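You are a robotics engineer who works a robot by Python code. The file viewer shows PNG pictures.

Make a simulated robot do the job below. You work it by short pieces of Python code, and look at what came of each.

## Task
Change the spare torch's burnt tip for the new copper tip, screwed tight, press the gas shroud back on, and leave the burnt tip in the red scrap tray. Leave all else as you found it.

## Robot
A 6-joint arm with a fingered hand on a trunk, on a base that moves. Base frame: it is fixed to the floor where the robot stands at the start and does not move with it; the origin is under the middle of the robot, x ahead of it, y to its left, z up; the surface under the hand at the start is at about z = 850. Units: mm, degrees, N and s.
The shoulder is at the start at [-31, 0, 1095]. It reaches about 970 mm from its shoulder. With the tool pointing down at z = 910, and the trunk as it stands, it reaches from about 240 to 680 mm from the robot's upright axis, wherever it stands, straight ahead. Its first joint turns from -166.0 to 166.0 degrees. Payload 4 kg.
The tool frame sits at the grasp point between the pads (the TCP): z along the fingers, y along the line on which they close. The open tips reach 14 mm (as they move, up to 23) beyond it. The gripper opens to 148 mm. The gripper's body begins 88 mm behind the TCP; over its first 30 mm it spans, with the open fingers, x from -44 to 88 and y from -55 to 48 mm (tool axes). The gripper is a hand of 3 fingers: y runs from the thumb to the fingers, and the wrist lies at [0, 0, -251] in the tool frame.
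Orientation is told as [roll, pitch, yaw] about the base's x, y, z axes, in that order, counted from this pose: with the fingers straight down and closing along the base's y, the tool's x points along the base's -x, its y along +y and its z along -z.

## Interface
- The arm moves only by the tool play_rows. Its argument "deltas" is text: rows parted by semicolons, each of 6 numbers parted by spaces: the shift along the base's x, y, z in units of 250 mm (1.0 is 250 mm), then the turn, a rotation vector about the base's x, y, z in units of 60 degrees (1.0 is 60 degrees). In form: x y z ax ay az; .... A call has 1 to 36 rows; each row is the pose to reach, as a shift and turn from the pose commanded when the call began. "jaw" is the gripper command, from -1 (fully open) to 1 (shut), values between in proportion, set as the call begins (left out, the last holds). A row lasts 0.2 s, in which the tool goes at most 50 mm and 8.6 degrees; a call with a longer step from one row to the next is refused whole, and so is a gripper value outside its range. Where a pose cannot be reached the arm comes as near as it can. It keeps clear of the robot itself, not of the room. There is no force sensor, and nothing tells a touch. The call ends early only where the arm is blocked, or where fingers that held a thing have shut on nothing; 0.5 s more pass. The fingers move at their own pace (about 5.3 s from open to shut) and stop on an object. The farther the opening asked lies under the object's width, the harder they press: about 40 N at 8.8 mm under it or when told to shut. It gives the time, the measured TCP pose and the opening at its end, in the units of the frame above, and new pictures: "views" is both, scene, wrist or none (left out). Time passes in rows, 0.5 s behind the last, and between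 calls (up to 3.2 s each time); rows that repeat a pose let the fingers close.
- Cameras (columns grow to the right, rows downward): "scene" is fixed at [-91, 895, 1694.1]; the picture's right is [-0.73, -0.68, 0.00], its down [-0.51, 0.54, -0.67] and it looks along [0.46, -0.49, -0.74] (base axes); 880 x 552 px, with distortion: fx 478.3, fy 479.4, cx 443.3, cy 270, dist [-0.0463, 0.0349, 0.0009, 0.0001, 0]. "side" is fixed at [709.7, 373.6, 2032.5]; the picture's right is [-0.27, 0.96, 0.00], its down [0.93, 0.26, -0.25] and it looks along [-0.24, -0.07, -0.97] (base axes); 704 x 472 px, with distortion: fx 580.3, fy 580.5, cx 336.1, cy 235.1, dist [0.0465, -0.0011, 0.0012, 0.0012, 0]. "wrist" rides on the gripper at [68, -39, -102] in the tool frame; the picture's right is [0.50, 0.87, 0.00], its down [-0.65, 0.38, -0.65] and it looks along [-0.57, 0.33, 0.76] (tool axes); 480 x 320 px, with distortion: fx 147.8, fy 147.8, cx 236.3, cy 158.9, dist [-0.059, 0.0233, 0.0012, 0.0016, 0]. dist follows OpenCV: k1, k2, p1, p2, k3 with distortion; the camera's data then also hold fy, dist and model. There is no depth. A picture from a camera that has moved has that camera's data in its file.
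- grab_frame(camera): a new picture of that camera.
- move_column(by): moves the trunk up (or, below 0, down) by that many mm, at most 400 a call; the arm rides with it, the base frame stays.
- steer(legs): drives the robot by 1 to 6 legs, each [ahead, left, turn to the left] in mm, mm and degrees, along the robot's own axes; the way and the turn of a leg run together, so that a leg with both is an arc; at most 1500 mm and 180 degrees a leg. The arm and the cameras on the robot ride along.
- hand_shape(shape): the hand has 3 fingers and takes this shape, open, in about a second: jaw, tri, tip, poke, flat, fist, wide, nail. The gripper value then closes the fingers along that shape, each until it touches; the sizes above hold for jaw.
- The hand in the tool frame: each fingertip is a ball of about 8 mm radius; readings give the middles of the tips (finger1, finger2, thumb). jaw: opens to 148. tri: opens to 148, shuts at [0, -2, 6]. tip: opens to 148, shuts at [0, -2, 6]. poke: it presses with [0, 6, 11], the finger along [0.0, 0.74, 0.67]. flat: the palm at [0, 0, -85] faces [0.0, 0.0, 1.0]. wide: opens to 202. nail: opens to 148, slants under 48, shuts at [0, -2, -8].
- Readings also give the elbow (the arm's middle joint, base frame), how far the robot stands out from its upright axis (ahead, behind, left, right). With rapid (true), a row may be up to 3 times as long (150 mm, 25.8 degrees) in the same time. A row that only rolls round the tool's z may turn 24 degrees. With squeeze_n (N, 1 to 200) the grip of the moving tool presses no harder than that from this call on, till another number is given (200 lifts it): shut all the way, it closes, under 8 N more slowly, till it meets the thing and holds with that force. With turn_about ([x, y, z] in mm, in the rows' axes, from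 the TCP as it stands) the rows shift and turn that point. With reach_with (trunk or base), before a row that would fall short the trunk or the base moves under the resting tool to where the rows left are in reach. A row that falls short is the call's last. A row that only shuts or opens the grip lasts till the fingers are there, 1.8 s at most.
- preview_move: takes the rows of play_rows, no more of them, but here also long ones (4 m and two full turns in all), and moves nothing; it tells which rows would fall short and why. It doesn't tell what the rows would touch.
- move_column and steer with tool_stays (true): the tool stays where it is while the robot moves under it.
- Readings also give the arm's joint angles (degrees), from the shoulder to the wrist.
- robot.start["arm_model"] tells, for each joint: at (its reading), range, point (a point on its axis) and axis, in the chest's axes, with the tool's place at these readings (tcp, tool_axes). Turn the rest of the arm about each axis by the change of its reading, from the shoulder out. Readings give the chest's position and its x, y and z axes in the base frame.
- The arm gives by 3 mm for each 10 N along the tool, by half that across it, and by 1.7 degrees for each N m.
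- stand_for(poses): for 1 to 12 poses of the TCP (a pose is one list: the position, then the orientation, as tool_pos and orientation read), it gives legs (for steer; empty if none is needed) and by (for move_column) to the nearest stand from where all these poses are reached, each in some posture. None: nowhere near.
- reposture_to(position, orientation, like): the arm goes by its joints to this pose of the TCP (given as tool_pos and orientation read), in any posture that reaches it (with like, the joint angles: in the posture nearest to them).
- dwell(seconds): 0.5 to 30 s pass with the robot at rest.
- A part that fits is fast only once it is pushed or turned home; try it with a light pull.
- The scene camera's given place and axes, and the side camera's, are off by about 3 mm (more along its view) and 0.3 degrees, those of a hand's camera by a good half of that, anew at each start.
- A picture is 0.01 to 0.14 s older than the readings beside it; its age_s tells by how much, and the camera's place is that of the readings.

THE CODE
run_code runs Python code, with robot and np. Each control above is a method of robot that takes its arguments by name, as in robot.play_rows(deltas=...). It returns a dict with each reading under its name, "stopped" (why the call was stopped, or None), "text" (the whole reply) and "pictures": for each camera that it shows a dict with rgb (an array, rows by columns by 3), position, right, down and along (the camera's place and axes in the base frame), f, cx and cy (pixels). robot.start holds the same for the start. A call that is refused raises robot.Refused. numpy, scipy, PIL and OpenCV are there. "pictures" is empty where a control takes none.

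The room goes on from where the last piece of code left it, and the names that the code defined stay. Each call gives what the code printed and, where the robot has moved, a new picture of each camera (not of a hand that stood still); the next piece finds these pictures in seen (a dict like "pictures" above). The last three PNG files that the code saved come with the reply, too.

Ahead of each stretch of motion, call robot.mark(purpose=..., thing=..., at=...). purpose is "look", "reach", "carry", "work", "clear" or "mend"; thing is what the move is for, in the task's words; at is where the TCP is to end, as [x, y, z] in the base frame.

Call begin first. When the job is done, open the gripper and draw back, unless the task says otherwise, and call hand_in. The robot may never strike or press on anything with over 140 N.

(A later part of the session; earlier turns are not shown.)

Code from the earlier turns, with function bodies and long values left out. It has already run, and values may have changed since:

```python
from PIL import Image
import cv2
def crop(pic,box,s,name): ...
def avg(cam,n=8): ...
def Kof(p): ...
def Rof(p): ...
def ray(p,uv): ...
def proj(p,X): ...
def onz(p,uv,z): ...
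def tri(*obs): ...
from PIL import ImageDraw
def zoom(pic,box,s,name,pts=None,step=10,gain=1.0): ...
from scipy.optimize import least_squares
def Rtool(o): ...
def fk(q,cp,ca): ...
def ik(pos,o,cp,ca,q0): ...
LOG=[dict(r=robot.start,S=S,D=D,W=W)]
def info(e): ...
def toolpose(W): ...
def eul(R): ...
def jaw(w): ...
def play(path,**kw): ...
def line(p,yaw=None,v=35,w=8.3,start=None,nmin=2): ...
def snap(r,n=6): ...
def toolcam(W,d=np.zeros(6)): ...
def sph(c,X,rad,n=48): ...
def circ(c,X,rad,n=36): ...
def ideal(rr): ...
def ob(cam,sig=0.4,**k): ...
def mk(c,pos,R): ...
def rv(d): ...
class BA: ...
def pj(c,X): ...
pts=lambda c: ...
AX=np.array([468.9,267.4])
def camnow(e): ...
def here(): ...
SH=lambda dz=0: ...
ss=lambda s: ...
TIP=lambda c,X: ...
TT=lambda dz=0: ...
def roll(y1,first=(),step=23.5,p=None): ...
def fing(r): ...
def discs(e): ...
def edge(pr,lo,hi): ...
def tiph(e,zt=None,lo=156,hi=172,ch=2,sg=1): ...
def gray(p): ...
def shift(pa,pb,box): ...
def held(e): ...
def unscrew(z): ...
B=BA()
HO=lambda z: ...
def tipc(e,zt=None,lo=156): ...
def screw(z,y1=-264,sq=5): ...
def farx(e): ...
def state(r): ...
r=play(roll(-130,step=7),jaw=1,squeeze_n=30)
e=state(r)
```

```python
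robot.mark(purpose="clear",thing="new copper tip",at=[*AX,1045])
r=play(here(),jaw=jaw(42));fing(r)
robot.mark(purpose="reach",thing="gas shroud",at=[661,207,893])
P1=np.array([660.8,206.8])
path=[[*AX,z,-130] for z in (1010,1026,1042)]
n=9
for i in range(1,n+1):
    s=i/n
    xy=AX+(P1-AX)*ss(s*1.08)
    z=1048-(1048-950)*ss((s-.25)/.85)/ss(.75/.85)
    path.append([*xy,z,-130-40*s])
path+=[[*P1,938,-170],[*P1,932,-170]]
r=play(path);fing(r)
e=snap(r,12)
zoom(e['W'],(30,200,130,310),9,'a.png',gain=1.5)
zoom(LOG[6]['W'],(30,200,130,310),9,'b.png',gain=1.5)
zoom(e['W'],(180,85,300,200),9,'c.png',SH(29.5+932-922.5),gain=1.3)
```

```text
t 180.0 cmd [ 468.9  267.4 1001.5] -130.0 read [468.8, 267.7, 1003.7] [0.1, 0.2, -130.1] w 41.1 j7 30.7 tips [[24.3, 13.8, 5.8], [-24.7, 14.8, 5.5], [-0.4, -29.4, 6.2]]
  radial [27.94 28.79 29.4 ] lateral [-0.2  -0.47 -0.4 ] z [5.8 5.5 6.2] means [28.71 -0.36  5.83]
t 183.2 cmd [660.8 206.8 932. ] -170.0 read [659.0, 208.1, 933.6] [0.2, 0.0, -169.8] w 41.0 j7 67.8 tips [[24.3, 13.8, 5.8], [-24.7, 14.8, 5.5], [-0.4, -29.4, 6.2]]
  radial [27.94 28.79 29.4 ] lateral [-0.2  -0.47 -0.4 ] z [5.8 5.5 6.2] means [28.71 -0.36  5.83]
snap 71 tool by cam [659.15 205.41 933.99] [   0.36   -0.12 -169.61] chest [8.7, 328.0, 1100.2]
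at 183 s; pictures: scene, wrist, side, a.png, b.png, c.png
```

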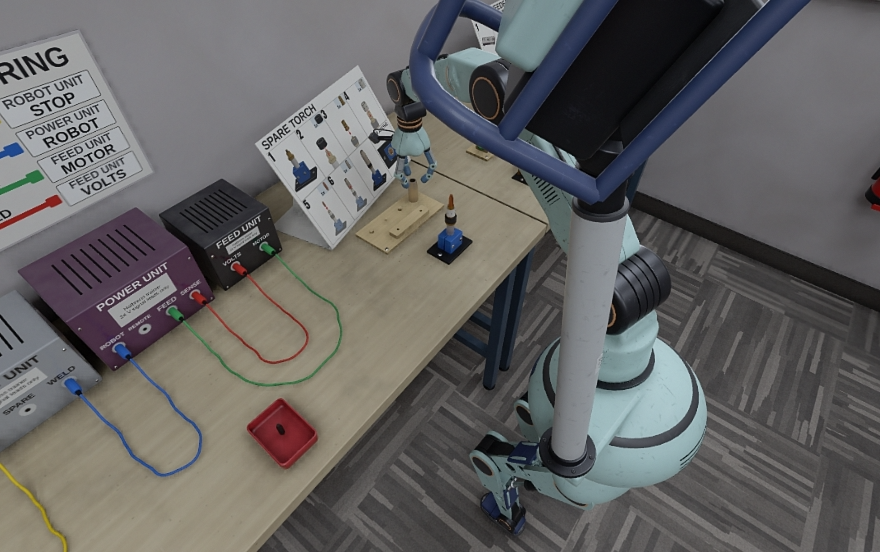

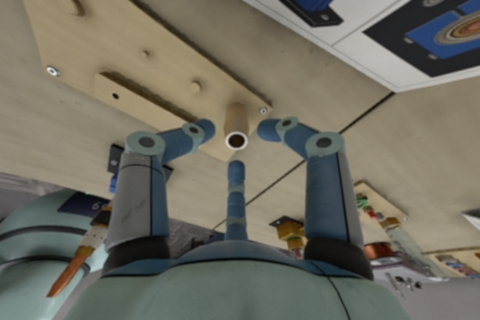

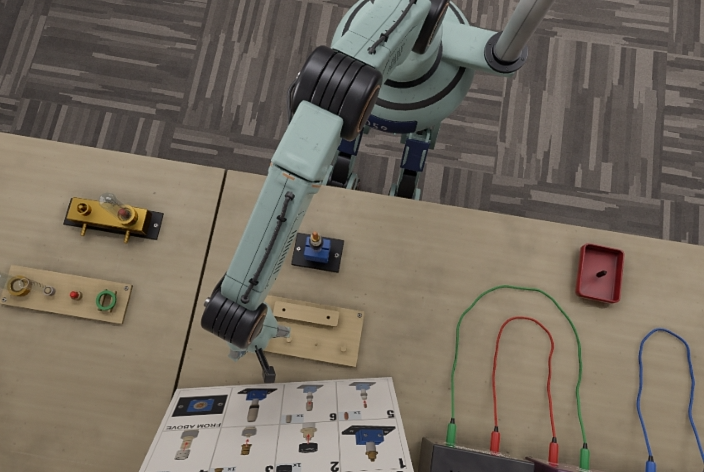

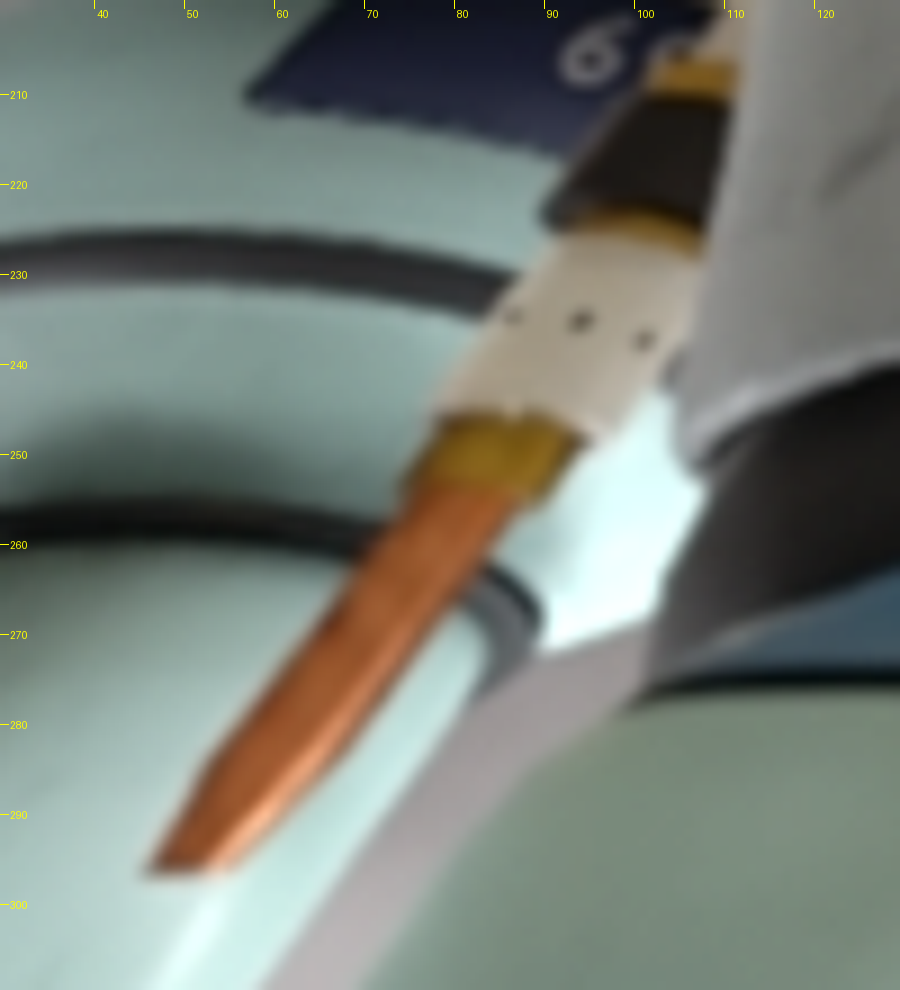

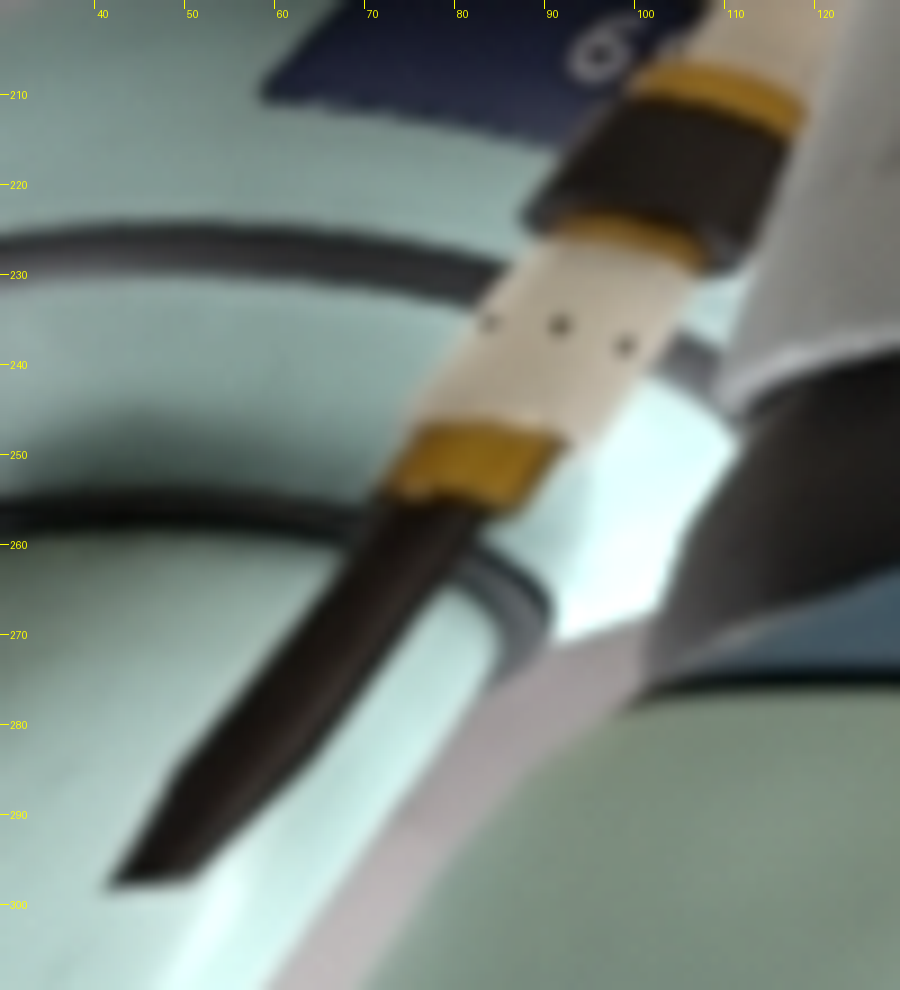

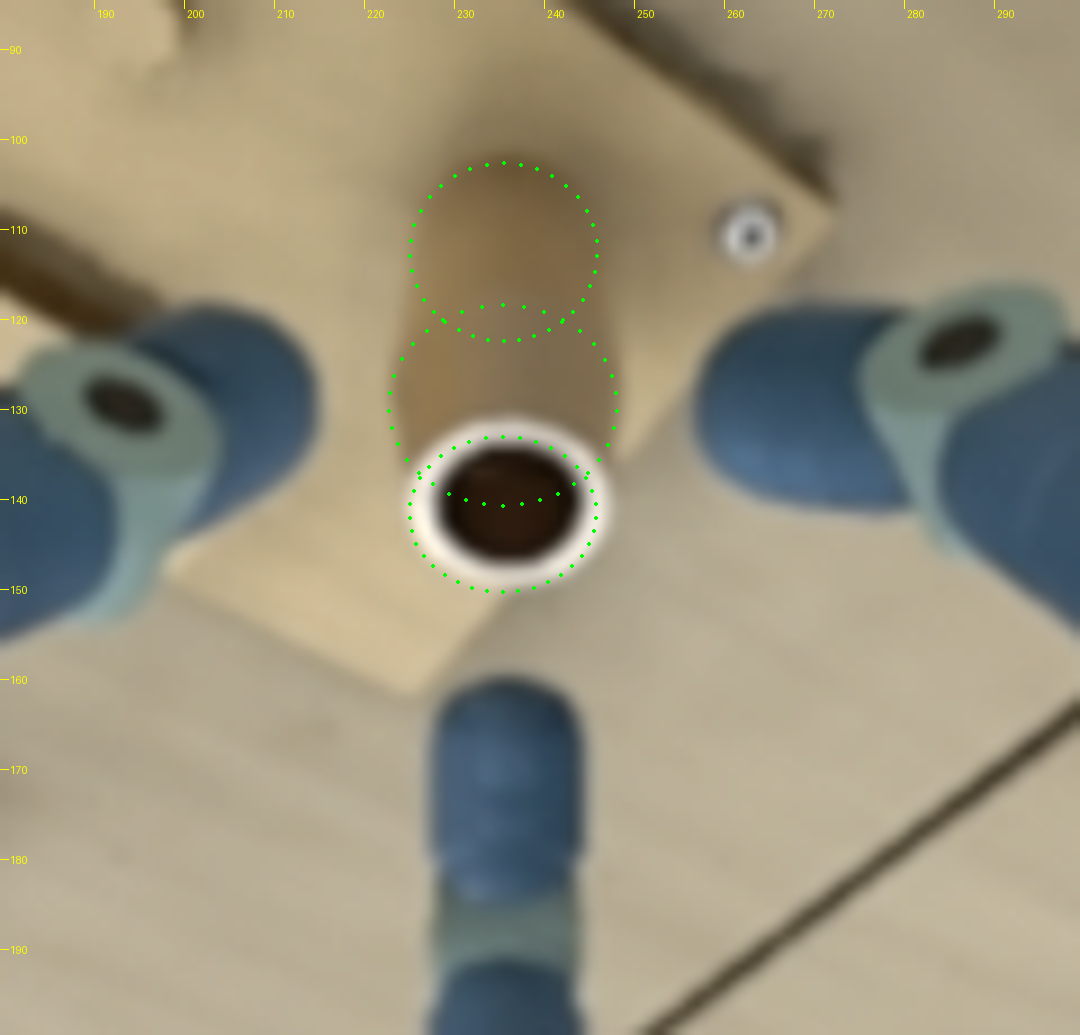

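```python
def zax(c,uv):
    o,d=ray(c,uv);t=((B.X['top'][:2]-o[:2])@d[:2])/(d[:2]@d[:2]);return (o+d*t)[2]
for nm,c,h,t in (('old',camnow(LOG[6]),(91.7,235.7),(46.2,297.7)),('new',camnow(e),(94.2,235.1),(50.2,296.6))): print(nm,round(zax(c,t)-zax(c,h),2))
P2=np.array([661.4,206.8])
r=play([[*P2,z,-170] for z in (925,912,899,892)]);fing(r)
e=snap(r,6)
zoom(e['W'],(180,100,300,215),9,'a.png',SH(-.5),gain=1.3)
```

```text
old 49.54
new 49.98
t 184.4 cmd [661.4 206.8 892. ] -170.0 read [660.7, 205.6, 892.2] [0.2, 0.0, -169.8] w 41.0 j7 67.8 tips [[24.3, 13.8, 5.8], [-24.7, 14.8, 5.5], [-0.4, -29.4, 6.2]]
  radial [27.94 28.79 29.4 ] lateral [-0.2  -0.47 -0.4 ] z [5.8 5.5 6.2] means [28.71 -0.36  5.83]
snap 72 tool by cam [661.42 205.84 893.17] [   0.19   -0.04 -169.53] chest [8.8, 328.0, 1100.2]
at 184 s; pictures: scene, wrist, side, a.png
```

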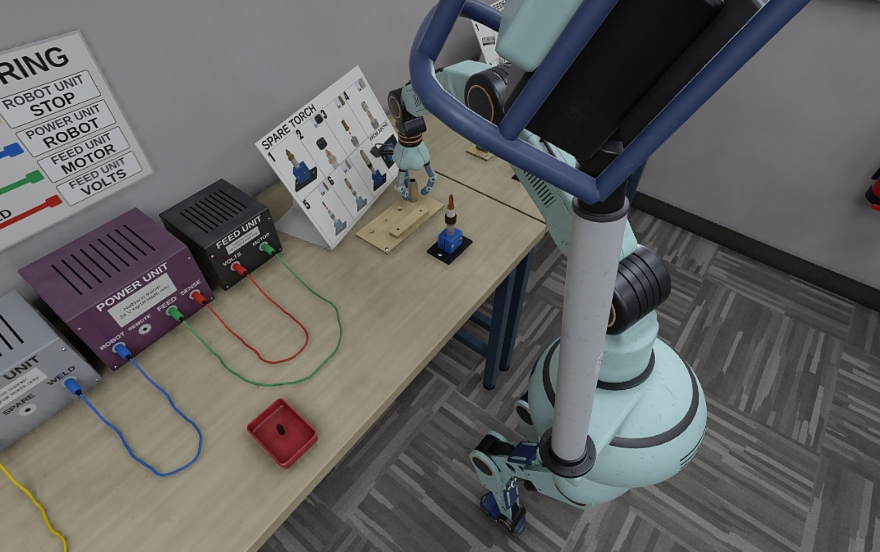

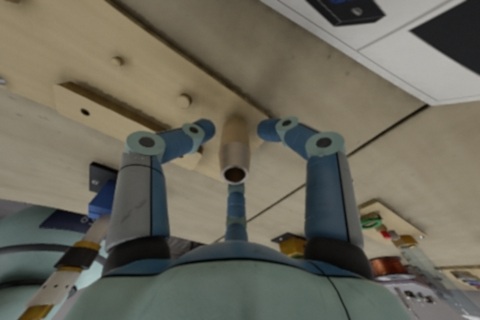

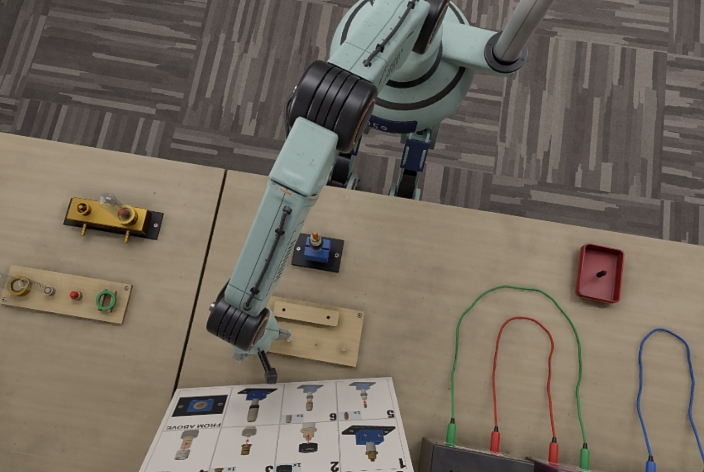

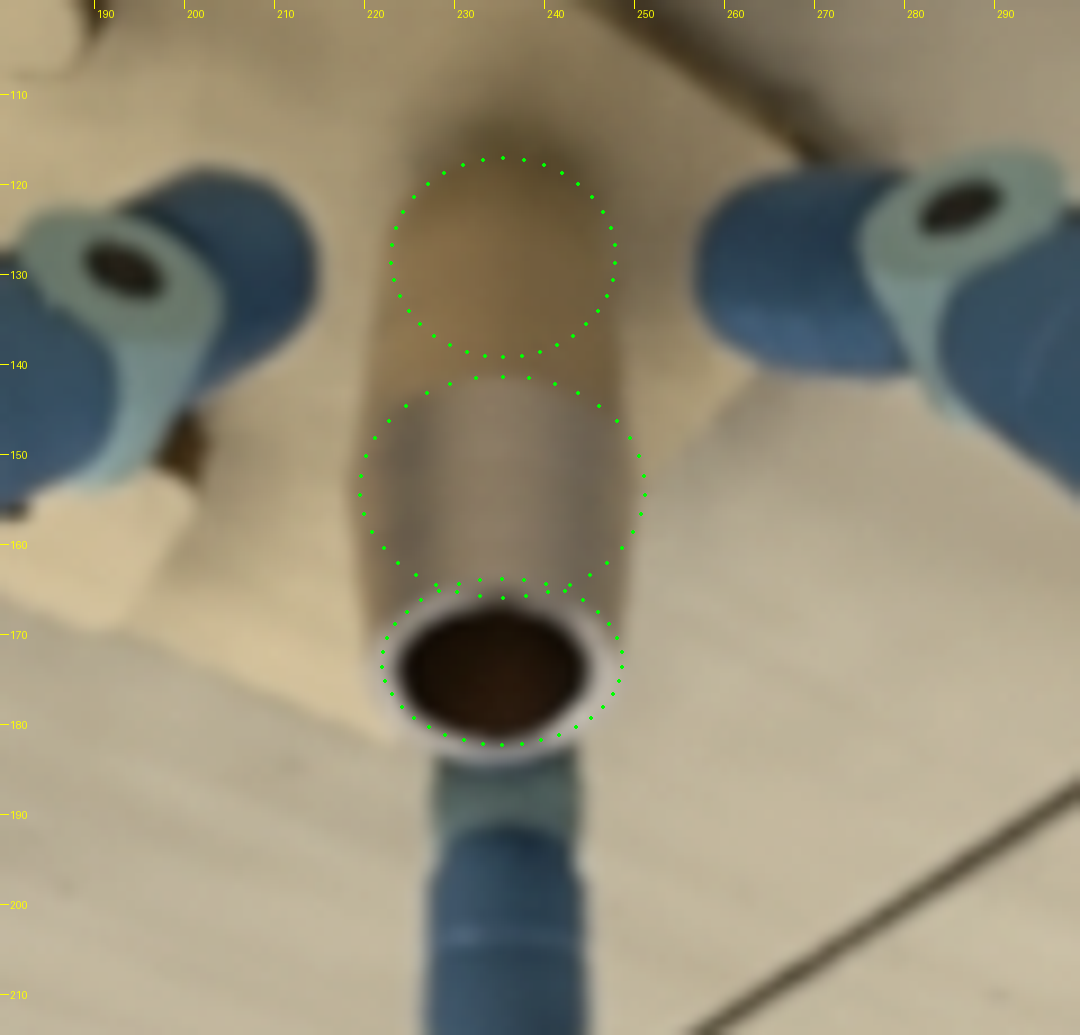

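```python
c6=B.C[6];E6=LOG[6];E71=LOG[71]
feats=[((48.5,70),860.2),((112.4,95.3),871.2),((262.1,110),860.1),((141,53),861),((193,85),861),((271,107),858),((72,8),862),((96,72),868),((110,145),856),((396,91),853),((365,182),857),((283,219),856),((358,204),864),((330,42),885)]
Xs=[];us=[]
for uv,z in feats:
    u,v=int(round(uv[0])),int(round(uv[1]))
    try: d=shift(E6['W'],E71['W'],(u-7,max(v-7,0),u+8,v+8))
    except Exception: continue
    Xs.append(onz(c6,uv,z));us.append(np.array(uv)+d)
ax=B.X['top'][:2]
for uv,uv2 in (((91.7,235.7),(94.2,235.1)),((99.0,237.9),(101.1,237.3))):
    o,d=ray(c6,uv);t=((ax-o[:2])@d[:2])/(d[:2]@d[:2]);Xs.append(o+d*(t-8.5));us.append(np.array(uv2))
c0=camnow(E71);cm=lambda x:mk(c0,c0['position']+x[:3],Rof(c0)@rv(x[3:]).T)
s=least_squares(lambda x:(proj(cm(x),Xs)-us).ravel(),np.zeros(6),loss='soft_l1',f_scale=.15);print(s.x,s.fun)
c71=cm(s.x)
def rect(c,E):
    n=c['position'][:2]-ax;n/=np.linalg.norm(n);h=np.array([-n[1],n[0]])
    hh,zz=np.meshgrid(np.arange(-16,16,.0625),np.arange(1022,950,-.0625))
    X=np.c_[ax[0]+h[0]*hh.ravel(),ax[1]+h[1]*hh.ravel(),zz.ravel()]
    uv=proj(c,X).reshape(*hh.shape,2).astype(np.float32)
    return cv2.remap(E['W']['rgb'],uv[...,0],uv[...,1],cv2.INTER_CUBIC)
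a,b=rect(c6,E6),rect(c71,E71)
im=Image.fromarray(np.clip(np.hstack([a,b])*1.4,0,255).astype(np.uint8));d=ImageDraw.Draw(im)
for z in (1016,1008,986,979,959): 
    for x in range(0,1024,16): d.point((x,(1022-z)*16),fill='lime');d.point((x+1,(1022-z)*16),fill='lime')
im.save('a.png')
for nm,I in (('old',a),('new',b)):
    g=I[:,240:272,1].mean(1);bl=I[:,230:282,2].mean(1)
    def cross(p,z0,z1):
        i0,i1=int((1022-z0)*16),int((1022-z1)*16);m=(p[i0]+p[i1])/2;j=i0+np.argmin(np.abs(p[i0:i1]-m));return 1022-j/16
    print(nm,'top',cross(g,1018,1014),'diffuser top',cross(bl,980,975))
```

```text
[-0.14 -0.15  0.37  0.01 -0.12  0.11] [-0.14 -0.01  0.07 -0.08  0.06 -0.15  0.    0.29 -0.    0.04  0.09 -0.16  0.04  0.23 -0.27 -0.21  0.14 -0.03  0.07 -0.2   0.06 -0.   -0.06  0.09 -0.27  0.03
 -0.02  0.15 -0.22 -0.    0.11 -0.01]
old top 1016.0625 diffuser top 977.75
new top 1016.3125 diffuser top 977.3125
at 184 s; pictures: a.png
```

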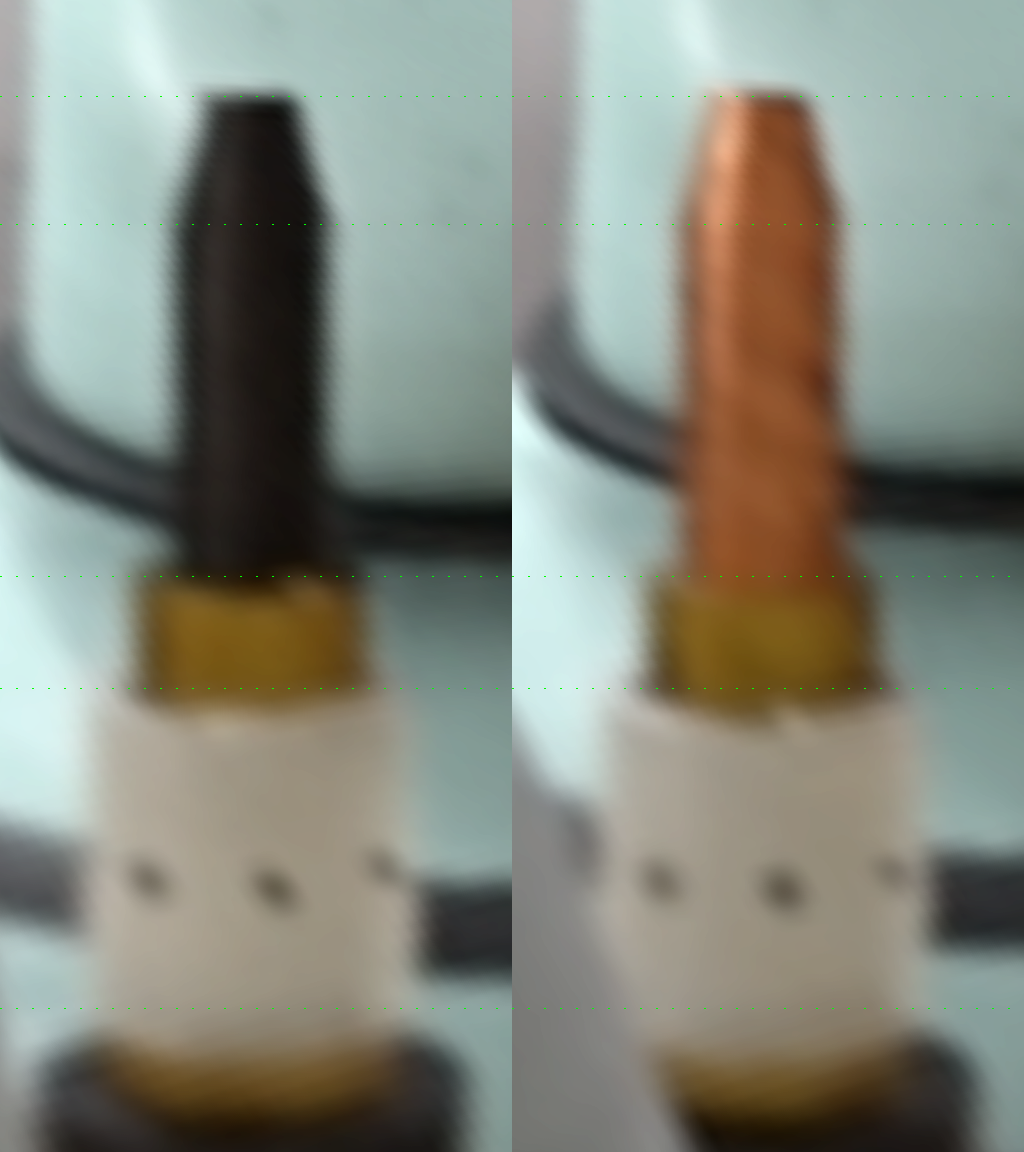

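```python
r=play(here(),jaw=1,squeeze_n=22);fing(r)
e=snap(r,4)
zoom(e['W'],(180,100,300,215),9,'b.png',SH(-.5),gain=1.3)
robot.mark(purpose="carry",thing="gas shroud",at=[*AX,990])
A4=np.array([469.0,267.7])
path=[[*P2,z,-170] for z in (897,907,922,945,975)]
n=12
for i in range(1,n+1):
    s=i/n
    xy=P2+(A4-P2)*ss(s)
    z=975+(1074-975)*np.sin(min(s/.5,1)*np.pi/2)-8*ss((s-.75)/.25)
    path.append([*xy,z,-170+90*s])
path+=[[*A4,1059,-80]]
if 18<r['gripper_width']<28:
    r=play(path);fing(r)
    e=snap(r,8)
    zoom(e['W'],(180,85,300,200),9,'a.png',SH(-.5),gain=1.3)
    zoom(e['S'],(415,150,490,235),12,'c.png',gain=1.3)
```

```text
t 185.8 cmd [661.4 206.8 892. ] -170.0 read [660.3, 205.6, 892.1] [0.2, 0.0, -169.8] w 19.0 j7 67.8 tips [[15.4, 8.3, 6.1], [-16.3, 9.7, 5.8], [0.3, -17.5, 4.9]]
  radial [17.49 18.97 17.5 ] lateral [-0.51 -0.25  0.3 ] z [6.1 5.8 4.9] means [17.98 -0.15  5.6 ]
snap 73 tool by cam [661.08 205.83 893.04] [   0.2    -0.   -169.53] chest [8.8, 328.0, 1100.2]
t 189.9 cmd [ 469.   267.7 1059. ] -80.0 read [469.4, 268.4, 1058.6] [-0.2, 0.2, -80.2] w 19.7 j7 -19.0 tips [[15.4, 8.3, 6.1], [-16.3, 9.7, 5.8], [-0.1, -16.0, 7.0]]
  radial [17.49 18.97 16.  ] lateral [-0.51 -0.25 -0.1 ] z [6.1 5.8 7. ] means [17.48 -0.29  6.3 ]
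snap 74 tool by cam [ 469.91  267.37 1060.22] [ -0.08   0.02 -80.06] chest [8.9, 327.9, 1100.2]
at 190 s; pictures: scene, wrist, side, b.png, a.png, c.png
```

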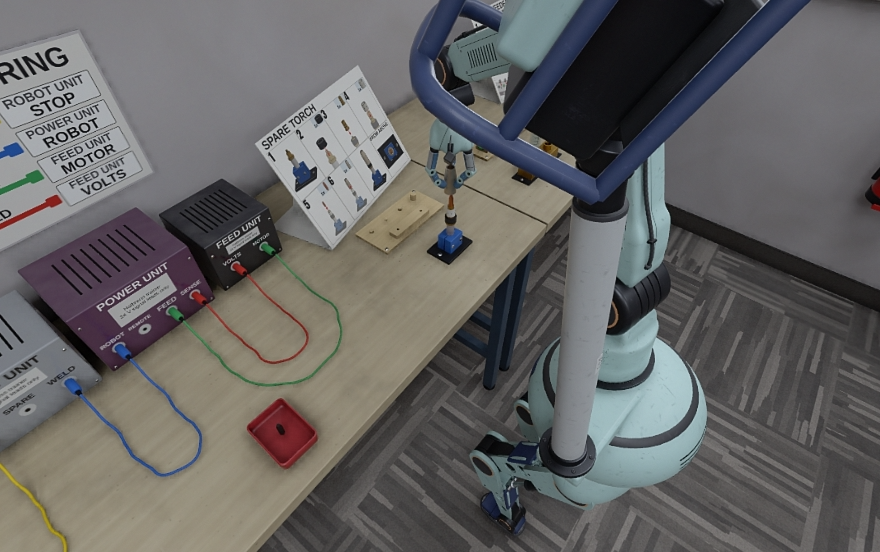

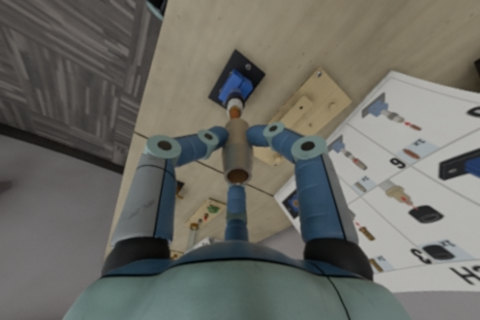

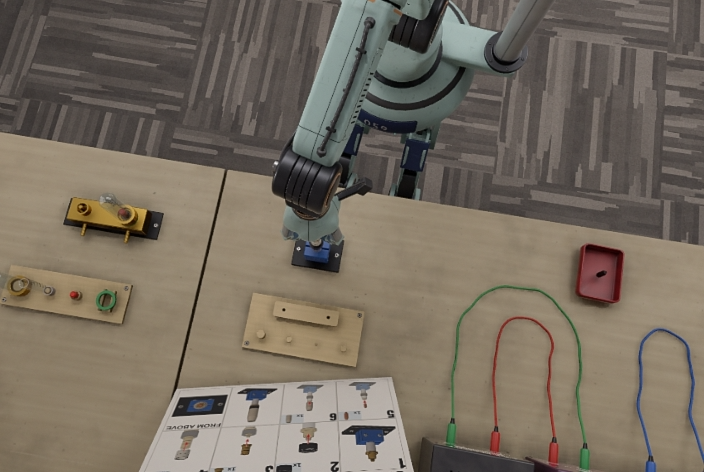

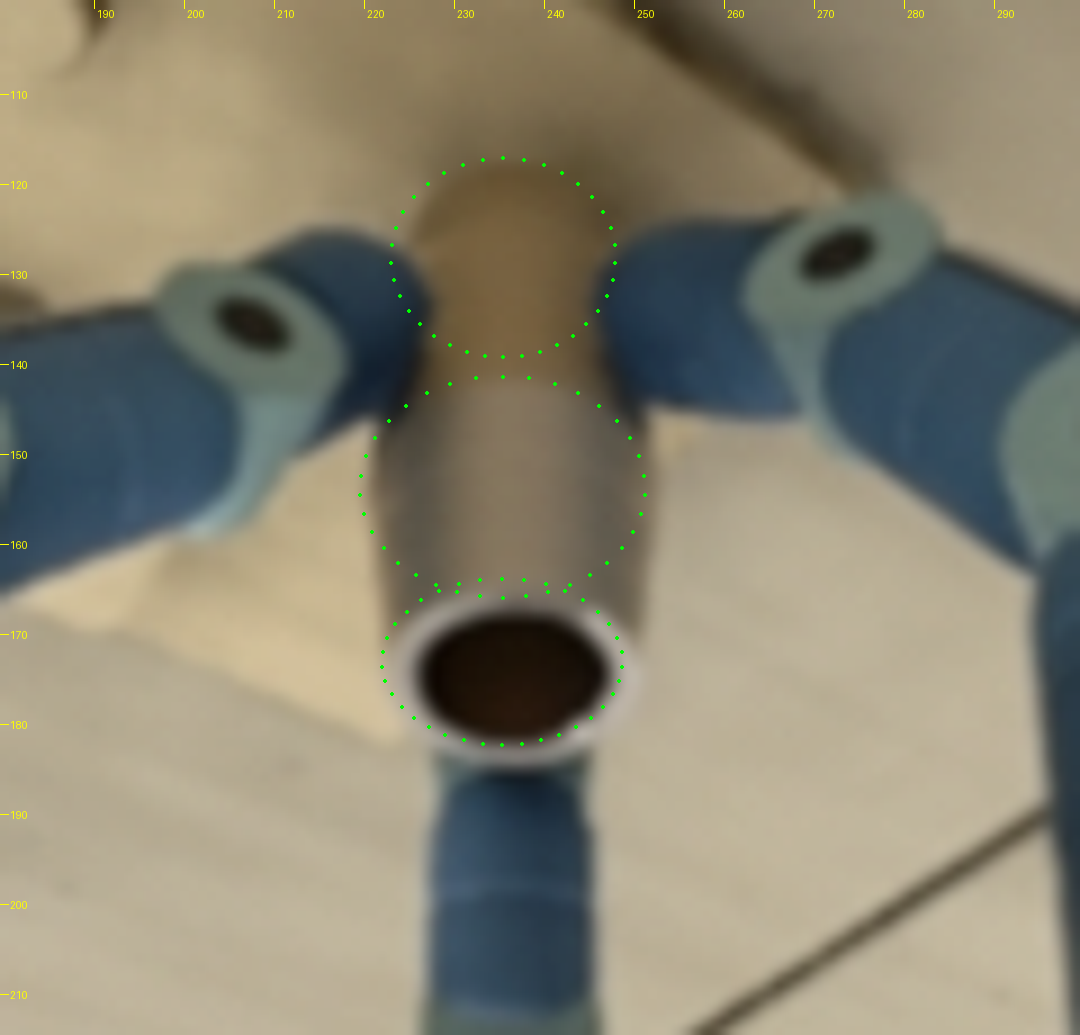

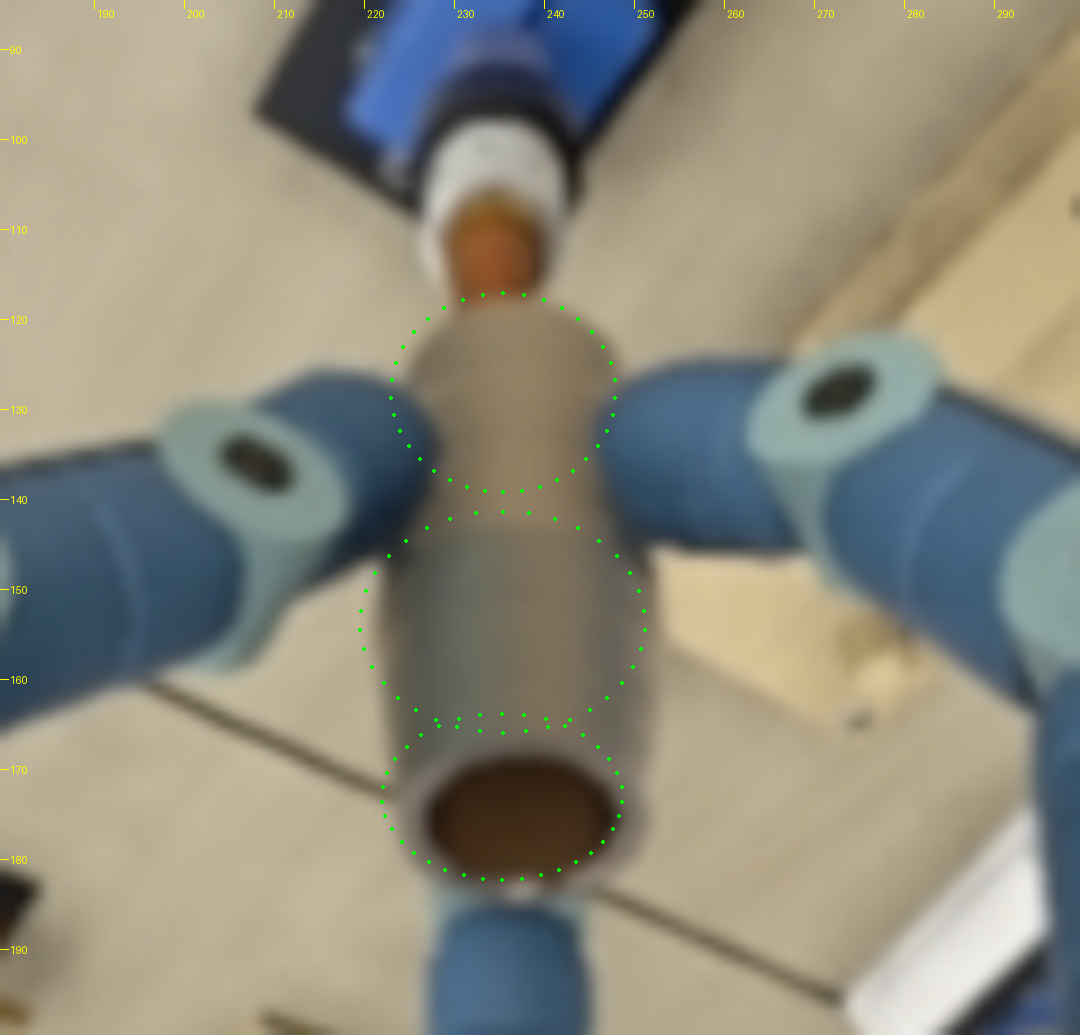

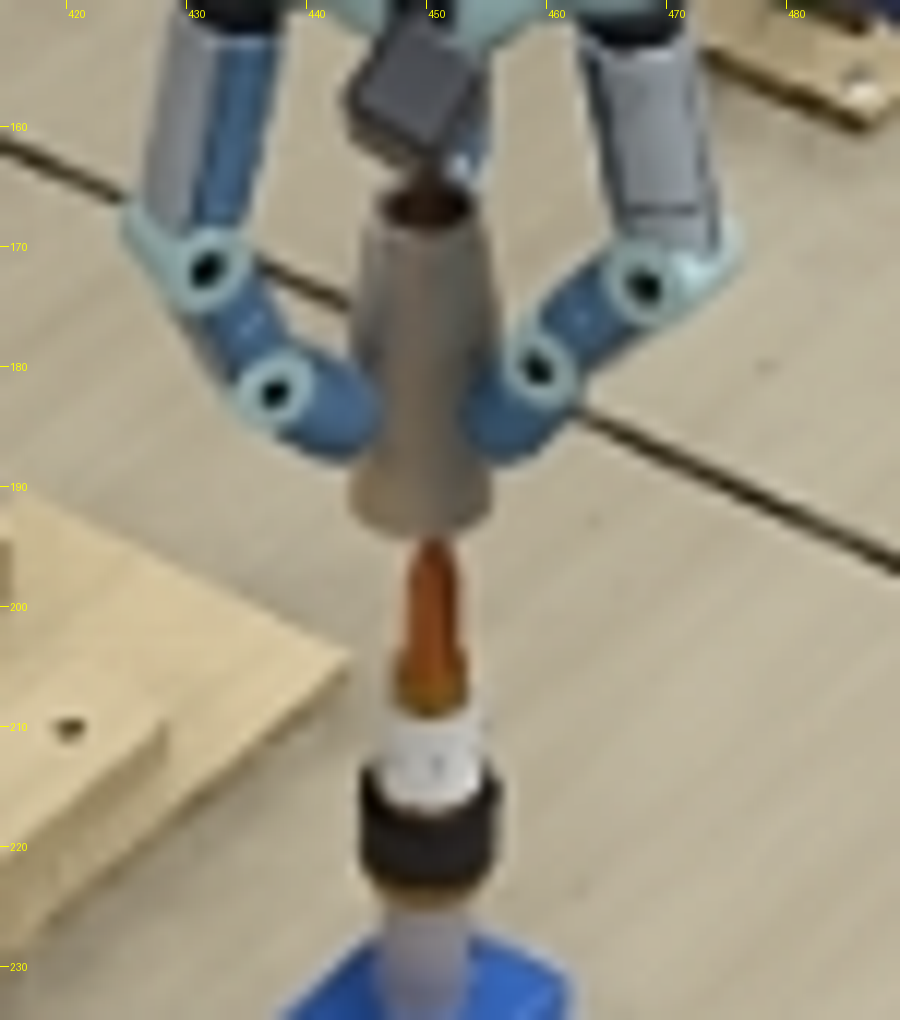

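```python
A4=np.array([468.0,266.9])
r=play([[*A4,z,-80] for z in (1054,1044,1033,1023,1017)]);fing(r)
e=snap(r,8)
zoom(e['W'],(205,90,270,150),16,'a.png',np.vstack([circ(B.C['T'],[0,0,33.5],12.5),circ(B.C['T'],[0,0,1017.5-959],9.8),circ(B.C['T'],[0,0,1017.5-979],9.8)]),gain=1.3)
zoom(e['S'],(425,170,480,235),16,'c.png',gain=1.3)
```

```text
t 191.2 cmd [ 468.   266.9 1017. ] -80.0 read [468.7, 265.8, 1017.6] [-0.2, 0.1, -80.2] w 19.7 j7 -19.3 tips [[15.5, 10.0, 6.3], [-16.3, 9.7, 5.8], [-0.1, -16.0, 7.0]]
  radial [18.42 18.97 16.  ] lateral [ 0.91 -0.25 -0.1 ] z [6.3 5.8 7. ] means [17.8   0.19  6.37]
snap 75 tool by cam [ 468.47  266.7  1018.48] [ -0.17   0.09 -80.13] chest [8.9, 328.0, 1100.2]
at 191 s; pictures: scene, wrist, side, a.png, c.png
```

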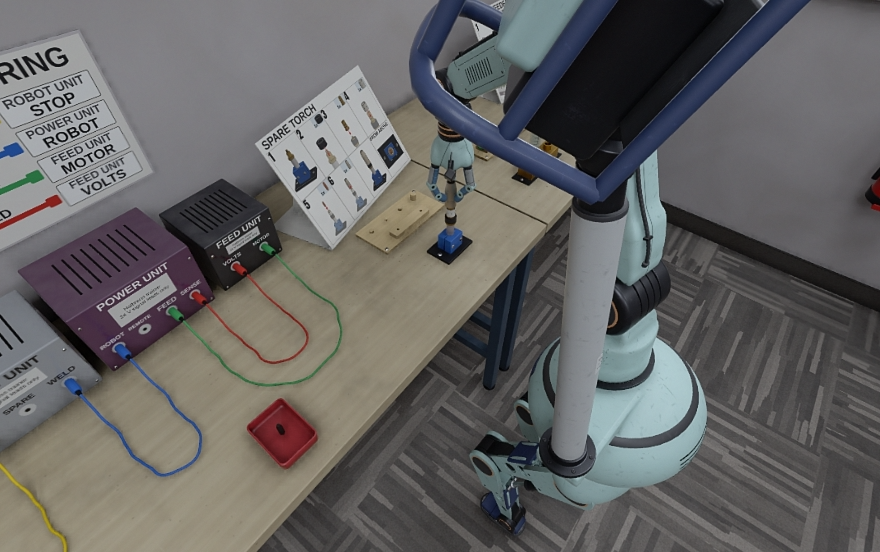

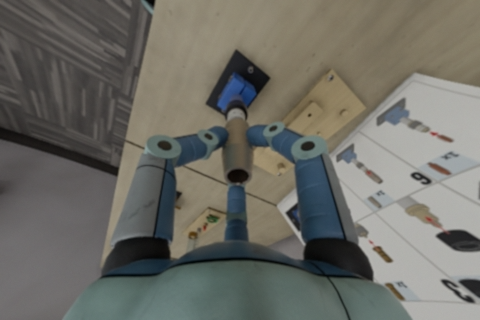

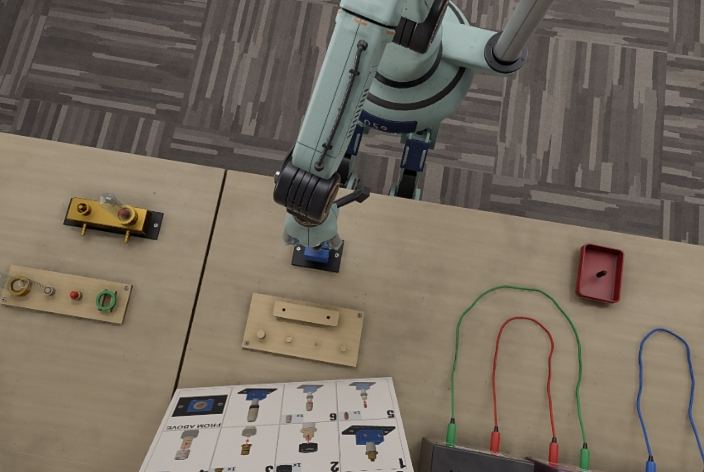

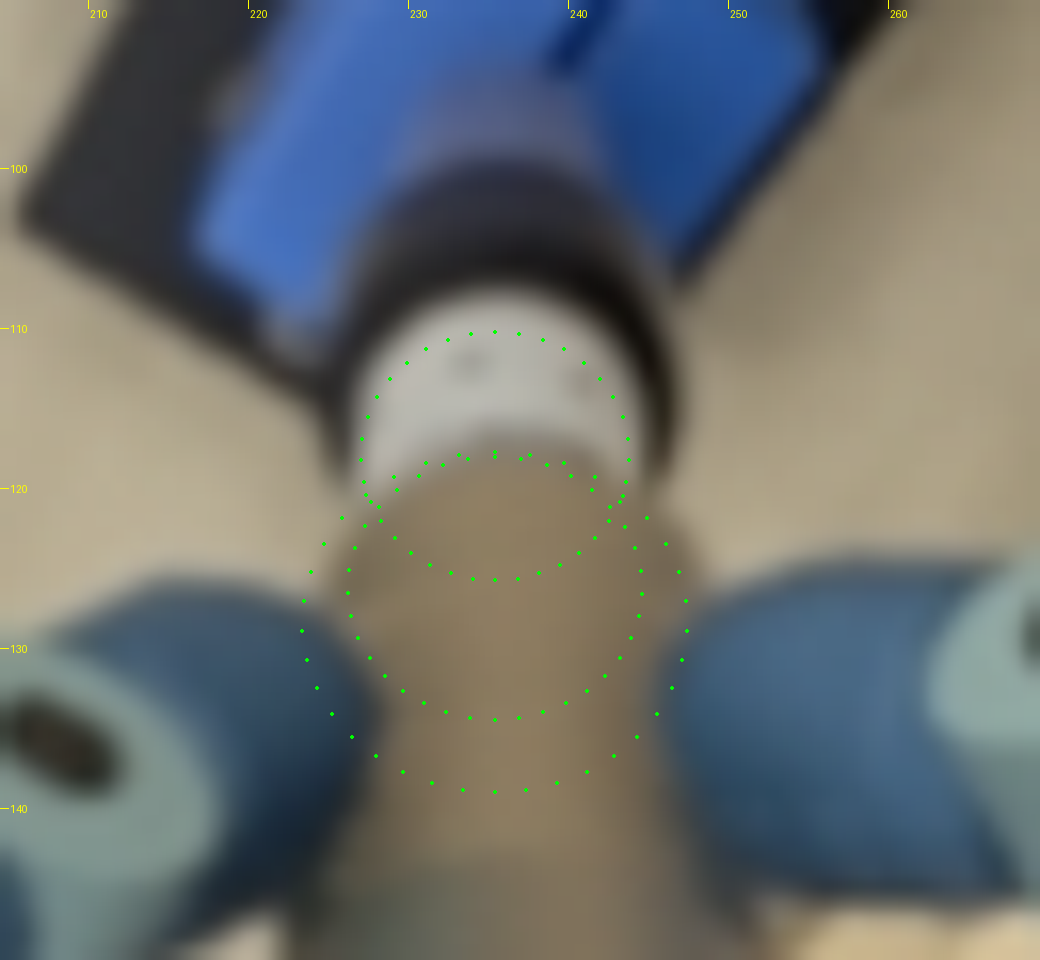

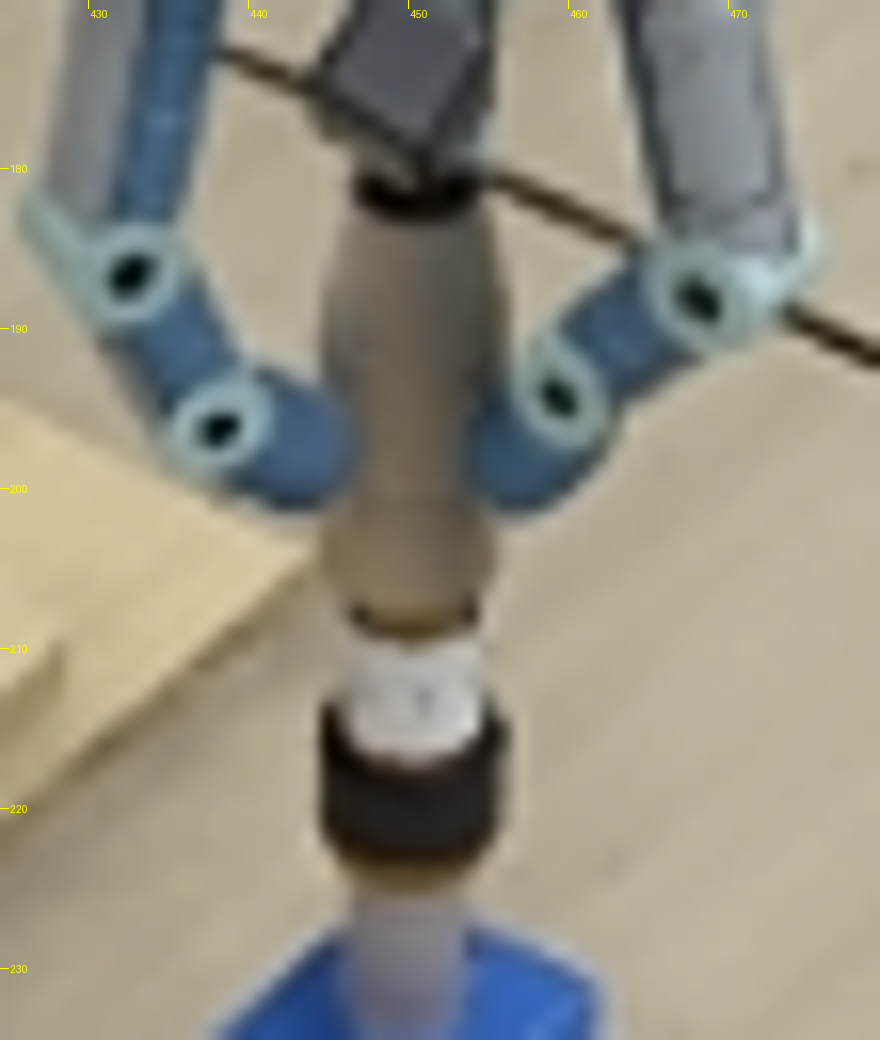

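```python
e=snap(r,8)
print(e['W']['age_s'],shift(LOG[75]['W'],e['W'],(222,95,250,113)),shift(LOG[5]['W'],e['W'],(222,98,250,114)))
print('scene hand shift vs snap5',shift(LOG[5]['S'],e['S'],(430,145,474,170)))
zoom(e['W'],(205,90,270,190),10,'a.png',np.vstack([SH(-.5),circ(B.C['T'],[0,0,1017.5-959],9.8)]),gain=1.3)
zoom(e['S'],(425,170,480,235),16,'c.png',gain=1.3)
```

```text
snap 76 tool by cam [ 468.47  266.7  1018.48] [ -0.17   0.09 -80.13] chest [8.9, 328.0, 1100.2]
0.134 [ 0. -0.] [-1.1  -2.59]
scene hand shift vs snap5 [-0.53 -2.02]
at 191 s; pictures: a.png, c.png
```

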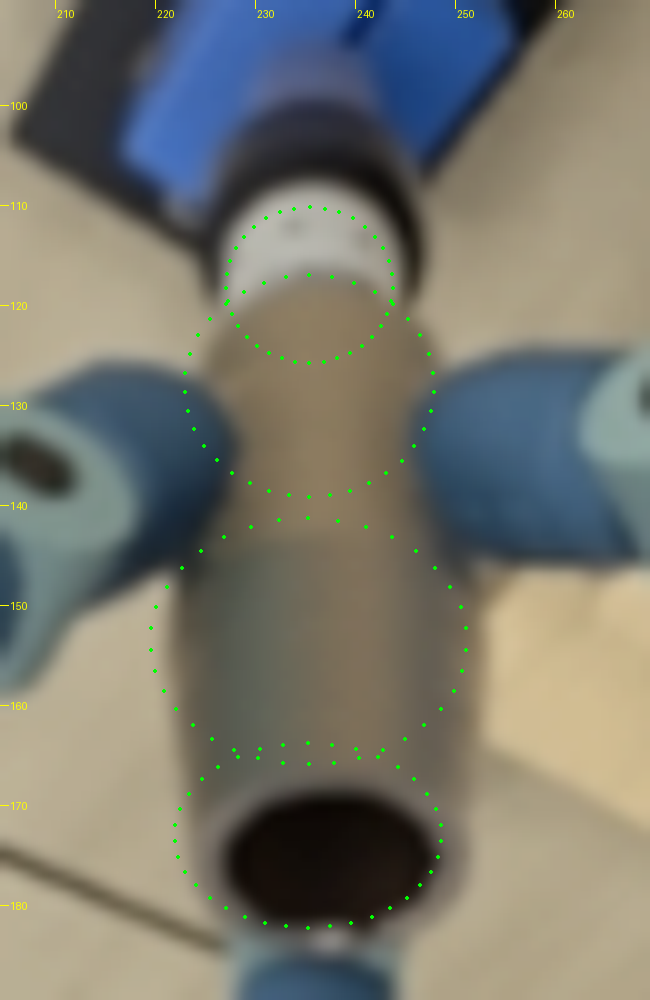

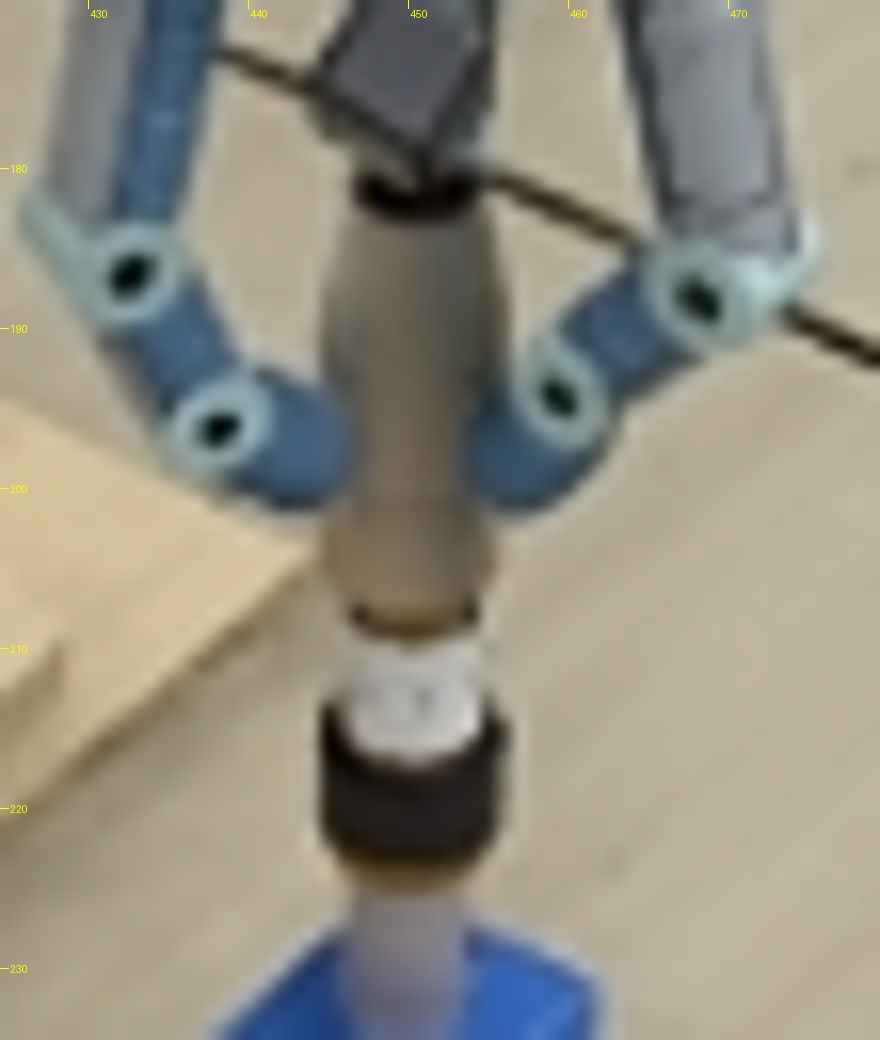

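```python
A4=np.array([467.8,266.9])
r=play([[*A4,z,-80] for z in (1013.5,1010,1006,1002,998.5,996.5)]);fing(r)
e=snap(r,8)
zoom(e['W'],(205,90,270,190),10,'a.png',SH(-.5),gain=1.3)
zoom(e['S'],(425,170,480,235),16,'c.png',gain=1.3)
```

```text
t 192.7 cmd [467.8 266.9 996.5] -80.0 read [466.9, 265.6, 997.8] [-0.2, 0.1, -80.2] w 19.4 j7 -19.4 tips [[14.2, 10.2, 5.9], [-16.3, 9.7, 5.8], [-0.1, -16.0, 7.0]]
  radial [17.4  18.97 16.  ] lateral [ 1.73 -0.25 -0.1 ] z [5.9 5.8 7. ] means [17.45  0.46  6.23]
snap 77 tool by cam [468.11 265.32 998.3 ] [ -0.12   0.02 -80.1 ] chest [8.8, 327.9, 1100.2]
at 193 s; pictures: scene, wrist, side, a.png, c.png
```

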